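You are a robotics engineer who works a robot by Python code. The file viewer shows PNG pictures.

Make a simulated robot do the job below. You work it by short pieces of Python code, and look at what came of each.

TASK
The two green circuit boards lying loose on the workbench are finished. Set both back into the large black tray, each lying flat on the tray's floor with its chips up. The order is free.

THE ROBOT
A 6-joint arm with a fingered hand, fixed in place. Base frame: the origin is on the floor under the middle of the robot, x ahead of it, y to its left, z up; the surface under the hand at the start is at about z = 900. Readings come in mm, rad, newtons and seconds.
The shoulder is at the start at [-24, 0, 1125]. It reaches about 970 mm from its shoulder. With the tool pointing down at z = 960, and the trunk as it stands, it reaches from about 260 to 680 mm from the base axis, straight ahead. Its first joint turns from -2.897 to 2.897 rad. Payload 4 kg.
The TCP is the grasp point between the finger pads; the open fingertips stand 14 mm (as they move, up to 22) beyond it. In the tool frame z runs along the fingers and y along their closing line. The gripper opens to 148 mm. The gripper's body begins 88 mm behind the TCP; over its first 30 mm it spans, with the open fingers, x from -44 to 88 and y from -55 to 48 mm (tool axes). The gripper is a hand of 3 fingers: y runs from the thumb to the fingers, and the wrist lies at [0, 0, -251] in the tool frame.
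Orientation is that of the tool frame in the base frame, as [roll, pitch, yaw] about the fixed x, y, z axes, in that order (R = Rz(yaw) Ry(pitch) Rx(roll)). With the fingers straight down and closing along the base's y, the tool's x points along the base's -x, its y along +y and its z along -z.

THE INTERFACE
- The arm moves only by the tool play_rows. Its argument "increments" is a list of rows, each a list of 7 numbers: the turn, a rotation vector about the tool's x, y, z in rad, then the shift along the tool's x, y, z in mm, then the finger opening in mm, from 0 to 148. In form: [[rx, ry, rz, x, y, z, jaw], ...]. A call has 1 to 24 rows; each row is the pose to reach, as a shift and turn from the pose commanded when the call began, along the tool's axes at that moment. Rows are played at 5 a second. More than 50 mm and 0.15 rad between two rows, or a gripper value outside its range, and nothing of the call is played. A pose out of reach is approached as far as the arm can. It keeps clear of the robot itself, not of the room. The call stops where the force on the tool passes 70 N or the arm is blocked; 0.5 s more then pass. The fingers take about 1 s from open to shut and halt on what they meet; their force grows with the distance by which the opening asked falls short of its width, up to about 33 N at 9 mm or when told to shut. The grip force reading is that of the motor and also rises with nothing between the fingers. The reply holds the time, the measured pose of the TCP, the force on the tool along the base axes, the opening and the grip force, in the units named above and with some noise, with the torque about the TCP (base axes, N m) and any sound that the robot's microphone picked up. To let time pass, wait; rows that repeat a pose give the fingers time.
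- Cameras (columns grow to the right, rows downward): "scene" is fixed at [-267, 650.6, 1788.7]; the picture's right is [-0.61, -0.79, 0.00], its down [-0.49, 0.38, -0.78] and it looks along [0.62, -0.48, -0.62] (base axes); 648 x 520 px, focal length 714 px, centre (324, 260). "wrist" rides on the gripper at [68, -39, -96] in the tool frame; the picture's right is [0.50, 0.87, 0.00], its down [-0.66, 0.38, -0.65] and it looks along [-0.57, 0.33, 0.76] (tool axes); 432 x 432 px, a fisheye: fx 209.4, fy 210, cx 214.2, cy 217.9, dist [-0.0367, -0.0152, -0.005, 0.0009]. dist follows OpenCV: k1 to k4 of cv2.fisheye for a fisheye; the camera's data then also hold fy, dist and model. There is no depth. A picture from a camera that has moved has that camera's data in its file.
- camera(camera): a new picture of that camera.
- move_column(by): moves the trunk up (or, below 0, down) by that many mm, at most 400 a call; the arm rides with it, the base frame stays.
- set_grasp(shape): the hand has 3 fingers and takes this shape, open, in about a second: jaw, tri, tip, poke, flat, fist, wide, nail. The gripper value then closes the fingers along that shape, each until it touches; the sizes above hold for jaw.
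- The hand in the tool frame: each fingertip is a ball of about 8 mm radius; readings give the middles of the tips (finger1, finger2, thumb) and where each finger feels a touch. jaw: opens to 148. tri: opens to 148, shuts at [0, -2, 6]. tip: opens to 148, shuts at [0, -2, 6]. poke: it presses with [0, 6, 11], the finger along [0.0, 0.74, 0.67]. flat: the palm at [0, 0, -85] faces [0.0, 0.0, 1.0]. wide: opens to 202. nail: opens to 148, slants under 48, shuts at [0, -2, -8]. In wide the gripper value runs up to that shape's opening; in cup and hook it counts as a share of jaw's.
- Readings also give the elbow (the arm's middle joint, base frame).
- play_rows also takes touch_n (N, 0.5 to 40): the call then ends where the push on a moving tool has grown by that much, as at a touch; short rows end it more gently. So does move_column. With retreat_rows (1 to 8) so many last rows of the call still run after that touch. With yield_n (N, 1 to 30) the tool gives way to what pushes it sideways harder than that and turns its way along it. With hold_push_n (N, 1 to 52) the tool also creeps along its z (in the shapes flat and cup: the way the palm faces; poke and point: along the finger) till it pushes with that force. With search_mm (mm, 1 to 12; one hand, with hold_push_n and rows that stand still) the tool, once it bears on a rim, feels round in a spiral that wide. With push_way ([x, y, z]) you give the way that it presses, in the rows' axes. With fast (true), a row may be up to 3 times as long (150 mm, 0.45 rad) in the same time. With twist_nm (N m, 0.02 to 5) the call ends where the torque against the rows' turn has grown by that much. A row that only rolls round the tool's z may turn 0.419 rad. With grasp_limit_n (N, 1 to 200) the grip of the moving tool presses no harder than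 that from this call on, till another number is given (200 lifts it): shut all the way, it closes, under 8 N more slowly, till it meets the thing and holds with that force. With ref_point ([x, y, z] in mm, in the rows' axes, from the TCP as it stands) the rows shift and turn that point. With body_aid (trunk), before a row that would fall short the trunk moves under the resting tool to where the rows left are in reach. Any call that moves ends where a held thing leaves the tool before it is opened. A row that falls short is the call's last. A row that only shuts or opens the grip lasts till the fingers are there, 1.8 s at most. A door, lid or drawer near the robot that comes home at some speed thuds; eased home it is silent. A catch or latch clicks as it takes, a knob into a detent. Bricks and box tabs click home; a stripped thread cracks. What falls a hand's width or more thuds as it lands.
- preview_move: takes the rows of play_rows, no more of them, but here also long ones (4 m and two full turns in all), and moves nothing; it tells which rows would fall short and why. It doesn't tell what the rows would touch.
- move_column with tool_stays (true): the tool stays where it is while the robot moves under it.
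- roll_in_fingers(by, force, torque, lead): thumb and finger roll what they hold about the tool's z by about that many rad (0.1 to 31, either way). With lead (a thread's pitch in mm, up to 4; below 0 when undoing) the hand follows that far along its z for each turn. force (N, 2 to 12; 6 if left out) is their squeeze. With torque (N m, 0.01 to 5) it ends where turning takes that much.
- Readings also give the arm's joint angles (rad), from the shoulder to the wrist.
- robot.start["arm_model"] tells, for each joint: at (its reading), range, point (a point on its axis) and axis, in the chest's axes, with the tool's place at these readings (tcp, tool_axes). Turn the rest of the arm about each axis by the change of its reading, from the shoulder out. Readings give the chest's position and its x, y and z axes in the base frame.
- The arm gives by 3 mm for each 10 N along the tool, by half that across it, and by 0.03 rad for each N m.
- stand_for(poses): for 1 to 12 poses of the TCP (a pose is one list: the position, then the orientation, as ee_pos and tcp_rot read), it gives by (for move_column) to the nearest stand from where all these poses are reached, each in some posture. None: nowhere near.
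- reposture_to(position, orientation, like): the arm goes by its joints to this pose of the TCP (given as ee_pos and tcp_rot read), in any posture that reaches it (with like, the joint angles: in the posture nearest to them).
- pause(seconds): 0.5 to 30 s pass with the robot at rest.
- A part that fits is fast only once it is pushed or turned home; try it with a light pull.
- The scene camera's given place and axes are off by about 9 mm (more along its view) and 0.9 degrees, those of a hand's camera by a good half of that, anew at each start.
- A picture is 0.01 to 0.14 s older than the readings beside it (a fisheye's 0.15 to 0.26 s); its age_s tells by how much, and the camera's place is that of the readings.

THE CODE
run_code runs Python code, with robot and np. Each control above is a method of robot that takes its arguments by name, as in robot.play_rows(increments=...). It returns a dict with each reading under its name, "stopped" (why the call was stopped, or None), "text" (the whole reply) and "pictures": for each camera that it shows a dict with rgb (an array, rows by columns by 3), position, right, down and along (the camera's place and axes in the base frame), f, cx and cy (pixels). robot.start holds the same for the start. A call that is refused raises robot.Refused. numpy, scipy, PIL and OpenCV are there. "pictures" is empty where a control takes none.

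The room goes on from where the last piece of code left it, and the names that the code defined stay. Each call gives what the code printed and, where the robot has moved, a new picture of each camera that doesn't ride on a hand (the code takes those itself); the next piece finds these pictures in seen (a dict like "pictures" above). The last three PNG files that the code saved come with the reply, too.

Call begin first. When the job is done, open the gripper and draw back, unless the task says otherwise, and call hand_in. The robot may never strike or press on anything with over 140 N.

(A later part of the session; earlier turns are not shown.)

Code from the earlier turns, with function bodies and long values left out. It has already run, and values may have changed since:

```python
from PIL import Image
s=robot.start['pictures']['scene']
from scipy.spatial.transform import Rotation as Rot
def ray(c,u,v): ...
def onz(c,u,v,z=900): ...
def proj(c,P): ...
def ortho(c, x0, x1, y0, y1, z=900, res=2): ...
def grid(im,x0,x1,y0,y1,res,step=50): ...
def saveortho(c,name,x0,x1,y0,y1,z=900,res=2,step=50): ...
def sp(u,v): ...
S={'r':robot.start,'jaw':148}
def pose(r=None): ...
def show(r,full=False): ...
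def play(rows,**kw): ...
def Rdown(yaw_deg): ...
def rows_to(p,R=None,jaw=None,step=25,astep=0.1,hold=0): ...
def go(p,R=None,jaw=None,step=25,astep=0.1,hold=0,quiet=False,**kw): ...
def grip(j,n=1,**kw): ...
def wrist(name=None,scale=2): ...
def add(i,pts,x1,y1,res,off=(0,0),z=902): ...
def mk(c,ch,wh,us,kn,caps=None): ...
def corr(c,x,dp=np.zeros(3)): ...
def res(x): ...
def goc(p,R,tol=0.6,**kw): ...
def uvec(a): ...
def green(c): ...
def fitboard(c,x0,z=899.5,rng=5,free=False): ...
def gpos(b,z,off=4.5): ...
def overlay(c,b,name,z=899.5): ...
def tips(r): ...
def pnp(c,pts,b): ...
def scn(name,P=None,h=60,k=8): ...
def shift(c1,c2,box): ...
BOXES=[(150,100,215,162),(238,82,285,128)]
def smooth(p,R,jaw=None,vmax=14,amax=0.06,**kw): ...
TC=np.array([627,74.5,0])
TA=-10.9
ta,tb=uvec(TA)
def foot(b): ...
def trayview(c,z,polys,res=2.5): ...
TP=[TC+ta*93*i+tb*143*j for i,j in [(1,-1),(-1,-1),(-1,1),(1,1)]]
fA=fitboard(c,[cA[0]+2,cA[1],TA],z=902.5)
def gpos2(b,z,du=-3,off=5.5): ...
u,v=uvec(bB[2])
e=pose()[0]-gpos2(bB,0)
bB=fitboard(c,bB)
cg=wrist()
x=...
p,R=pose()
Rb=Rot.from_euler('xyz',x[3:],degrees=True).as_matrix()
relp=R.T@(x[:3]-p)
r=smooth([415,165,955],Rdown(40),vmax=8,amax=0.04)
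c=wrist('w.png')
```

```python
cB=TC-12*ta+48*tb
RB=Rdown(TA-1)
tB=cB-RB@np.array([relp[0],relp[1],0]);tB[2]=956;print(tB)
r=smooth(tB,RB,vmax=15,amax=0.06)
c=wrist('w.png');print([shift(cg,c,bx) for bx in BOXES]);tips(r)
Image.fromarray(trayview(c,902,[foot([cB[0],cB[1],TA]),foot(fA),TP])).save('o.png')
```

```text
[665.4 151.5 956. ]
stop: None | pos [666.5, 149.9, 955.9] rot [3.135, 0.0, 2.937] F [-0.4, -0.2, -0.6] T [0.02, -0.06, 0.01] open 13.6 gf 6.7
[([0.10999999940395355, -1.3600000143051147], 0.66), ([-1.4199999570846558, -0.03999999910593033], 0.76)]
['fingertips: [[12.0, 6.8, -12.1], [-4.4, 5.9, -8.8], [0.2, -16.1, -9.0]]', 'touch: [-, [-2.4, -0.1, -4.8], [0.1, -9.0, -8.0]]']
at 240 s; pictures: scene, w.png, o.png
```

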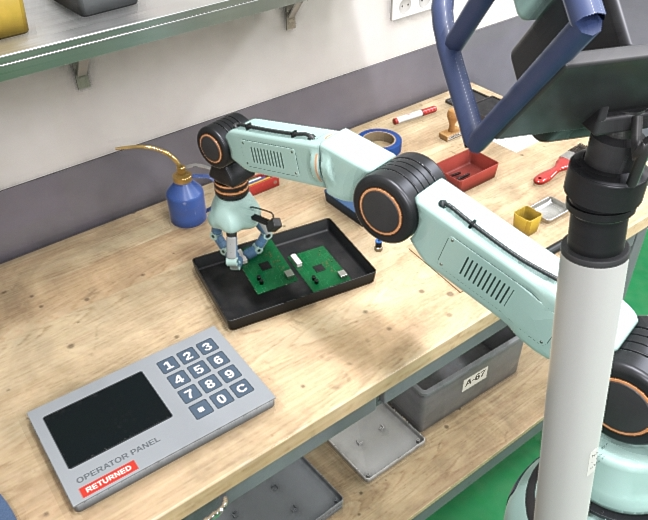

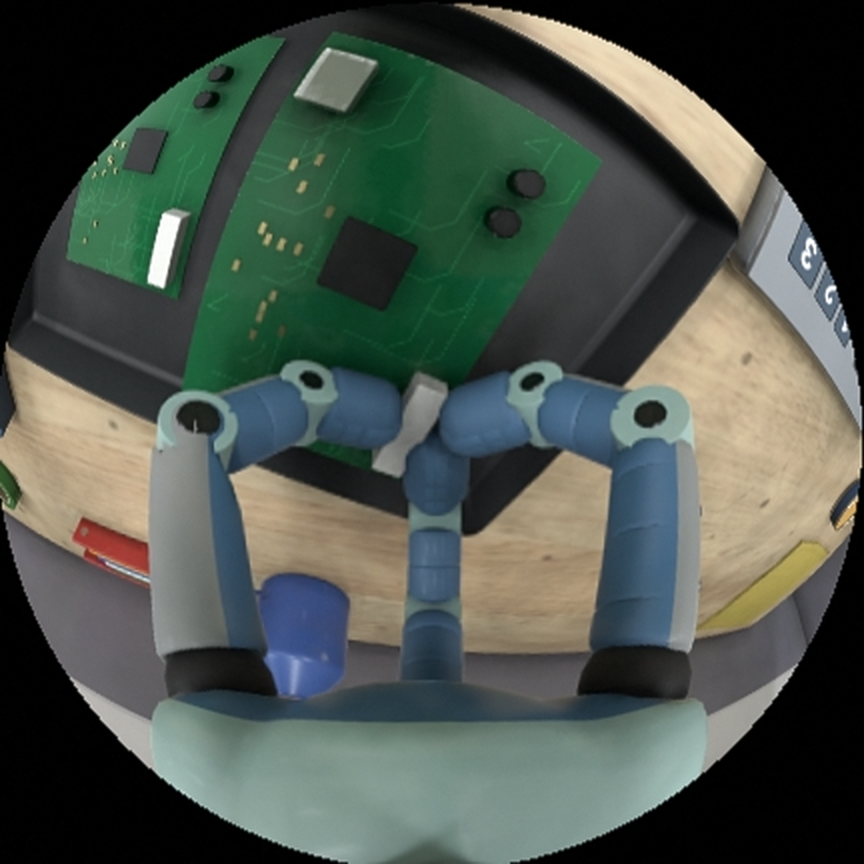

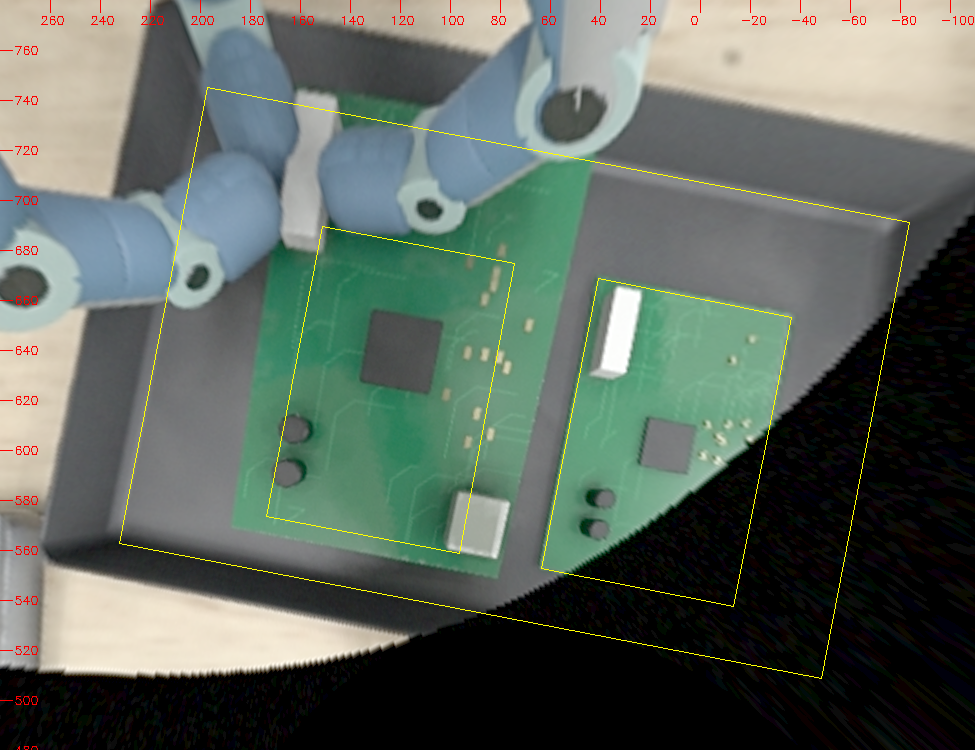

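```python
print(robot.preview_move(increments=[[float(t) for t in rows_to([tB[0],tB[1],899],RB,0,step=100)[-1]]])['text'])
r=smooth([tB[0],tB[1],918],RB,vmax=6,touch_n=3)
if not r['stopped']:
    r=go([tB[0],tB[1],899.5],RB,step=0.8,touch_n=2.5);tips(r)
r=robot.pause(seconds=1);S['r']=r;tips(r)
c=wrist('w.png');_=scn('s.png')
```

```text
every row is in reach
fingertips at the last pose, as now bent (base frame): [[654.0, 162.0, 910.0], [669.0, 157.0, 907.0], [661.0, 137.0, 908.0]]
stop: None | pos [662.9, 152.2, 918.6] rot [-3.137, -0.004, 2.928] F [0.3, 0.6, -0.5] T [-0.02, -0.03, -0.03] open 13.6 gf 7.0
stop: stopped in row 19: the force on the tool changed by as much as was asked; the commanded pose now lies on the row's line, as far along as the tool got | pos [664.9, 151.7, 904.6] rot [-3.135, 0.005, 2.938] F [-0.8, 0.2, 0.2] T [0.02, 0.01, -0.01] open 13.7 gf 7.2
['fingertips: [[12.0, 6.8, -12.1], [-2.9, 6.0, -9.7], [0.2, -16.1, -9.0]]', 'touch: [-, [-2.6, -0.1, -6.4], [-0.1, -11.5, -7.9]]']
['mean force: [0.29, 0.17, 0.33]', 'fingertips: [[12.0, 6.8, -12.1], [-2.9, 6.0, -9.7], [0.2, -16.1, -9.0]]', 'touch: [-, [-2.0, 0.3, -6.2], [-0.4, -11.2, -8.0]]']
at 248 s; pictures: scene, w.png, s.png
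```

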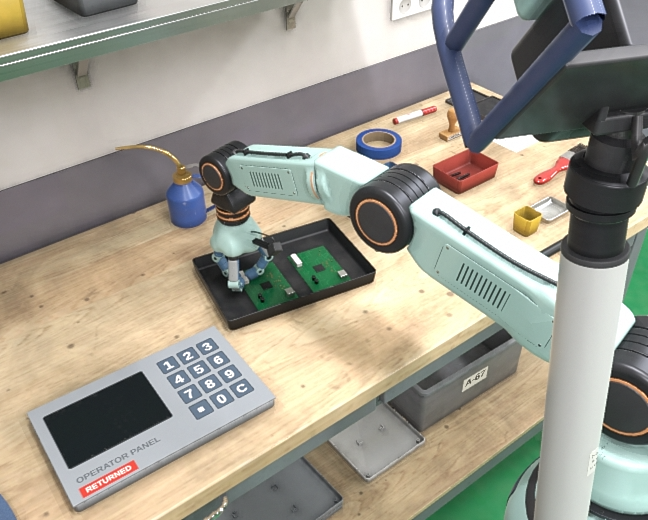

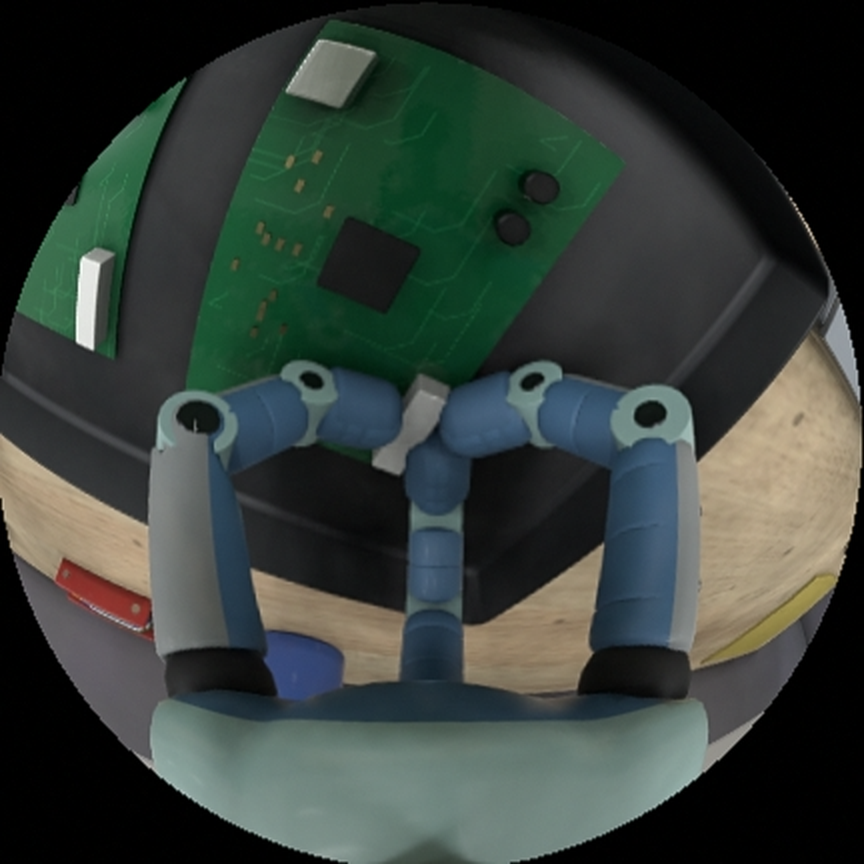

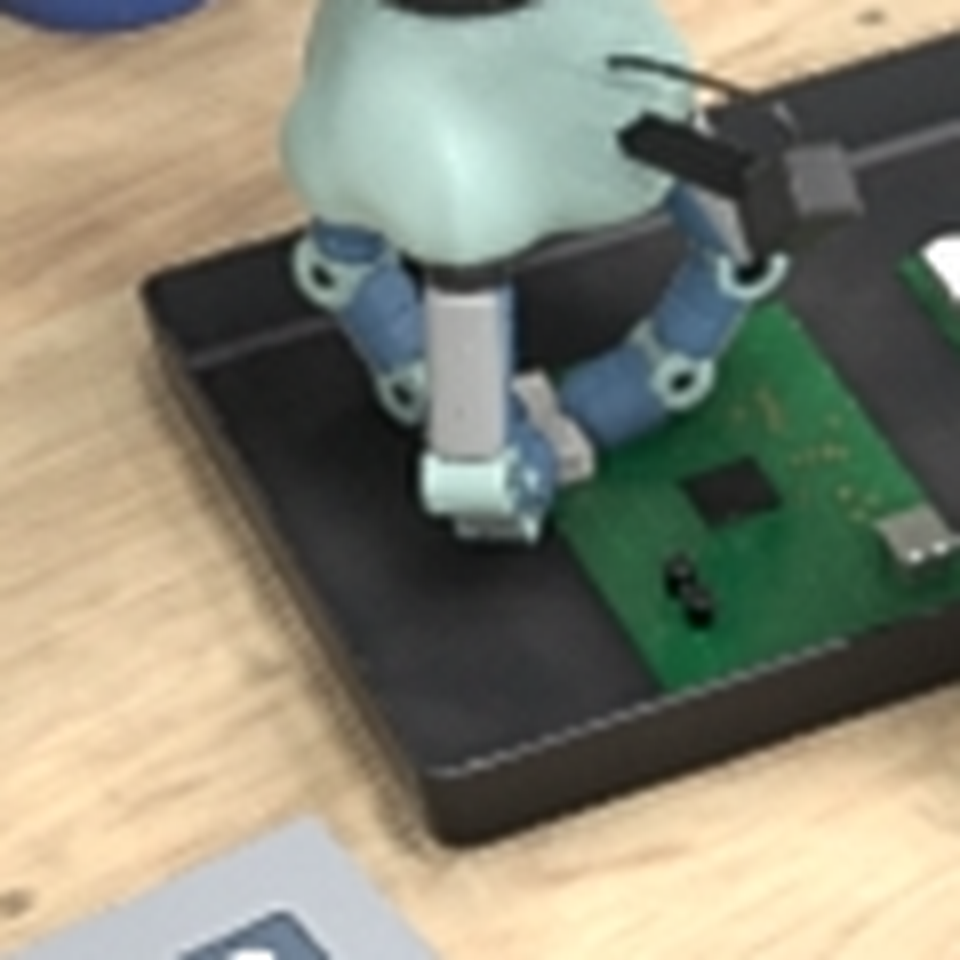

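```python
r=play([[0,0,0,0,0,z,j] for z,j in [(0,8),(0,12),(0,15),(0,18),(-0.3,22),(-0.6,26),(-1,30),(-1,30)]]);show(r);tips(r)
r=play([[0,0,0,0,0,-z,30] for z in [1,2,4,7,11,16,24,34,46,60,72,80]]);show(r);tips(r)
c=wrist();fB=fitboard(c,[cB[0],cB[1],TA+1],z=903)
r=smooth([600,85,1030],Rdown(-11),vmax=25)
S['r']=robot.set_grasp(shape='jaw');S['jaw']=148;r=grip(148,2)
c=wrist('w.png')
fA2=fitboard(c,fA,z=903);fB2=fitboard(c,fB,z=903)
Image.fromarray(trayview(c,903,[foot(fA2),foot(fB2),TP],res=3)).save('o.png')
```

```text
stop: None | pos [666.8, 151.7, 905.2] rot [-3.136, 0.004, 2.937] F [-0.1, 0.2, -0.4] T [-0.04, 0.0, 0.04] open 32.7 gf 0.1
['fingertips: [[20.1, 12.9, -7.5], [-20.6, 13.0, -8.0], [-0.9, -25.8, -7.7]]', 'touch: [-, -, [0.4, -25.3, -0.8]]']
stop: None | pos [665.0, 151.5, 986.8] rot [-3.136, 0.004, 2.937] F [0.2, -0.3, -0.1] T [0.0, -0.01, 0.02] open 30.9 gf 0.0
['fingertips: [[20.1, 11.1, -8.3], [-20.5, 11.6, -7.5], [0.2, -23.2, -7.7]]']
fit [623.17, 123.13, -11.28, 0.49] n [31, 34, 38, 46] rms 0.13
stop: None | pos [602.5, 87.1, 1028.4] rot [3.141, 0.002, 2.945] F [0.0, 1.0, 0.3] T [0.01, 0.02, 0.01] open 30.9 gf 0.1
fit [601.54, 14.49, -11.27, 0.26] n [31, 35, 38, 42] rms 0.29
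fit [622.58, 122.77, -11.41, 0.31] n [32, 36, 38, 48] rms 0.18
at 257 s; pictures: scene, w.png, o.png
```

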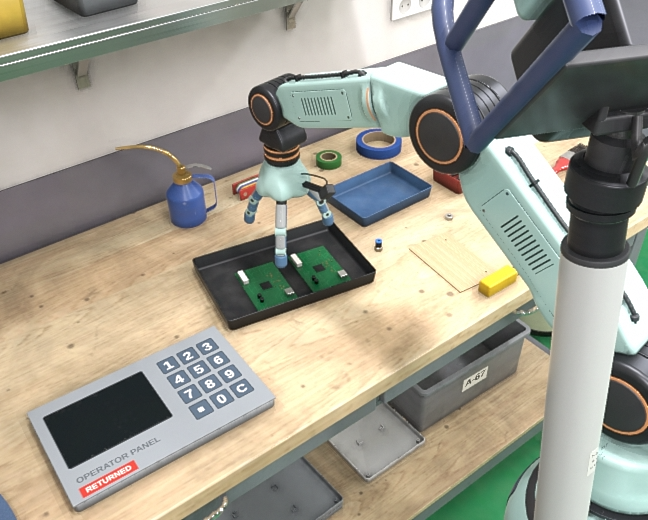

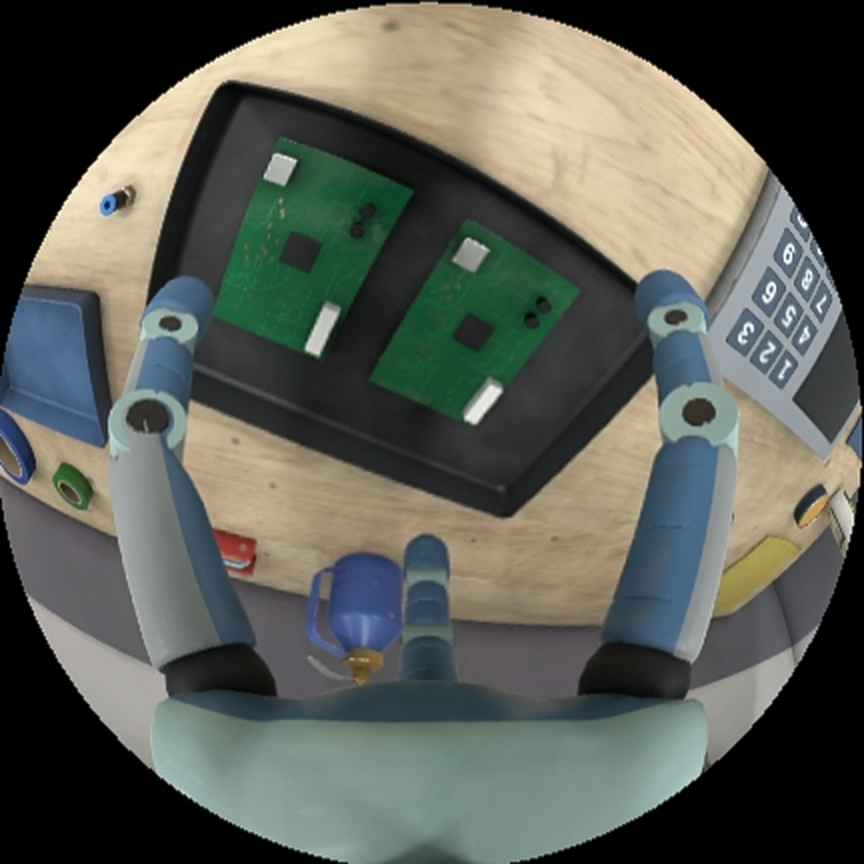

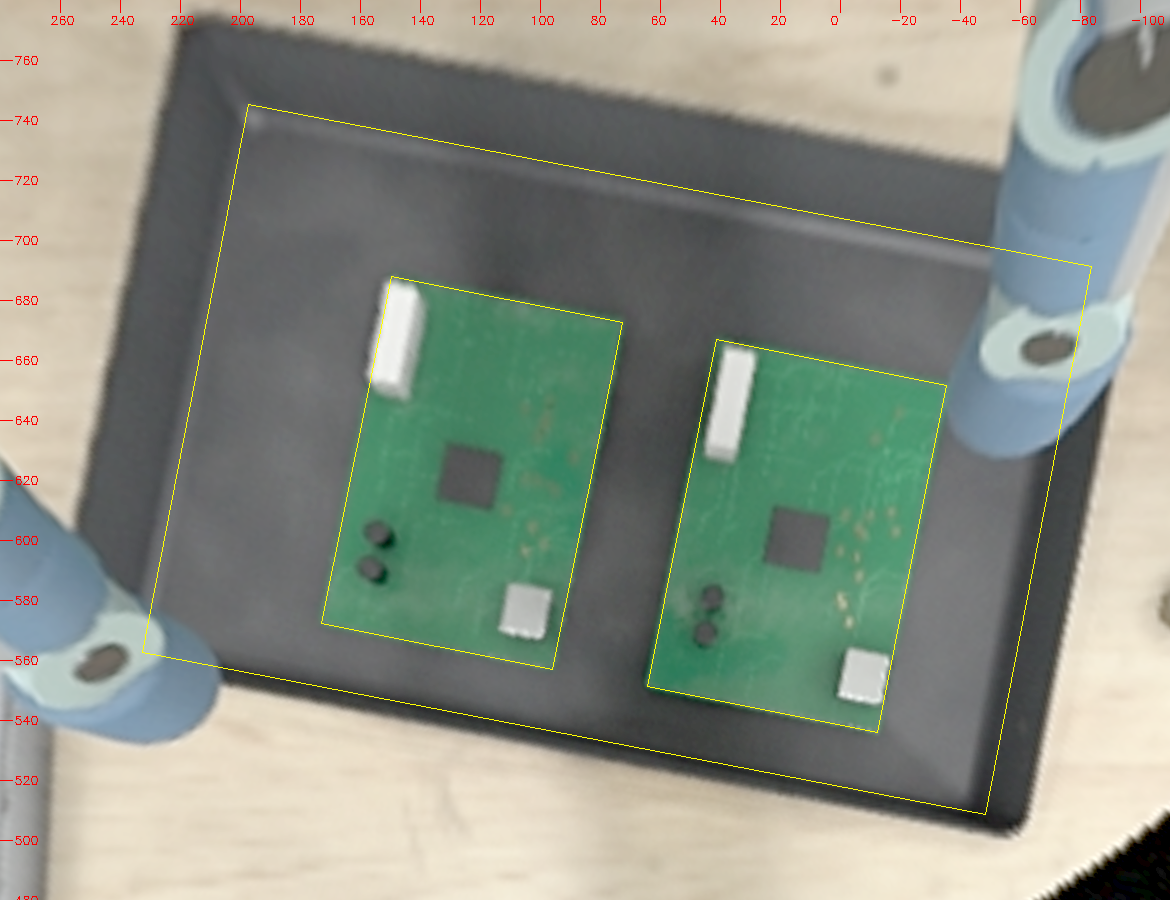

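```python
r=smooth([412.6,-24.3,1145.5],Rdown(0),vmax=30)
robot.pause(seconds=3)
s3=robot.camera(camera='scene')['pictures']['scene']
d=np.abs(s3['rgb'].astype(int)-s['rgb'].astype(int)).max(2)
Image.fromarray(np.clip(d*3,0,255).astype(np.uint8)).save('d.png')
Image.fromarray(s3['rgb']).crop((160,180,520,420)).resize((1080,720),Image.LANCZOS).save('s.png')
```

```text
stop: None | pos [411.3, -25.6, 1146.7] rot [3.138, 0.002, -3.138] F [-0.3, -0.7, 1.3] T [-0.02, 0.01, 0.01] open 147.1 gf 0.1
at 264 s; pictures: scene, d.png, s.png
```

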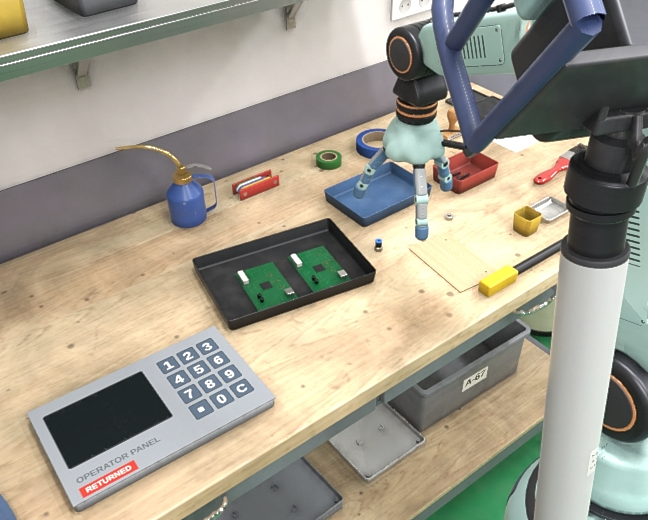

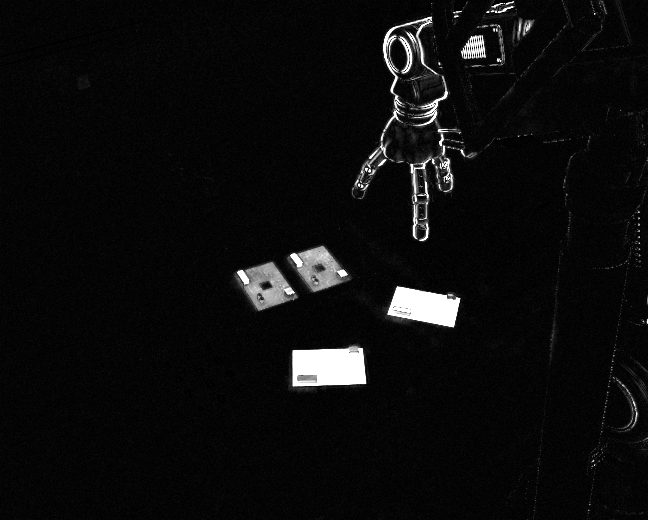

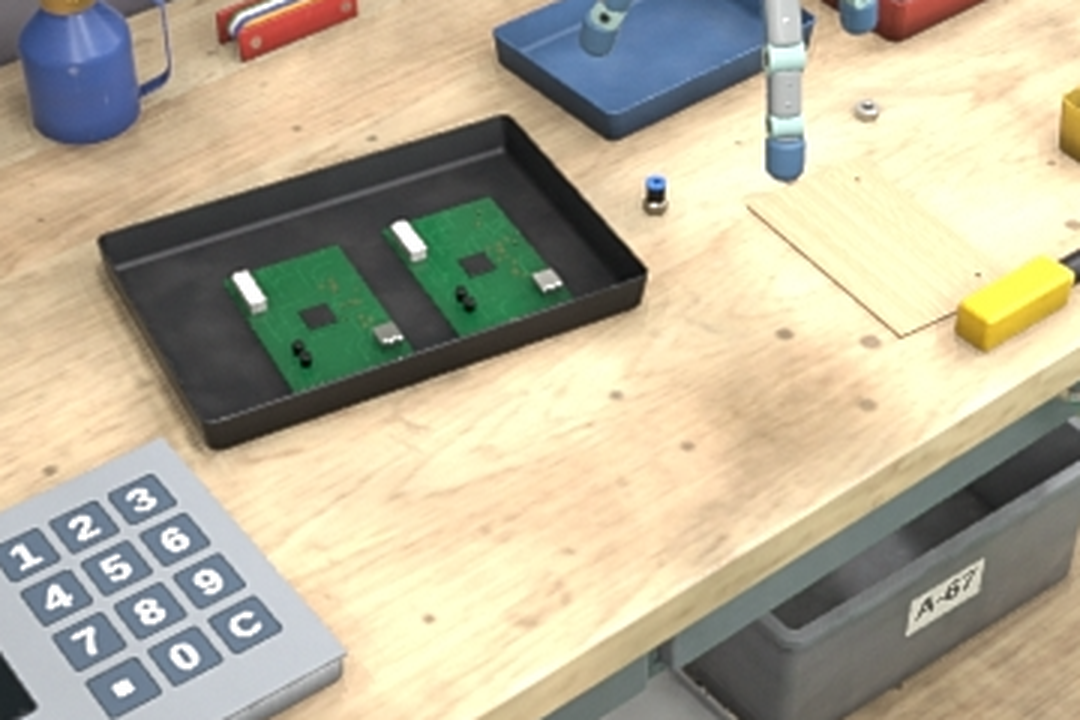

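Request:
hand_in()

```text
Handed in.
```

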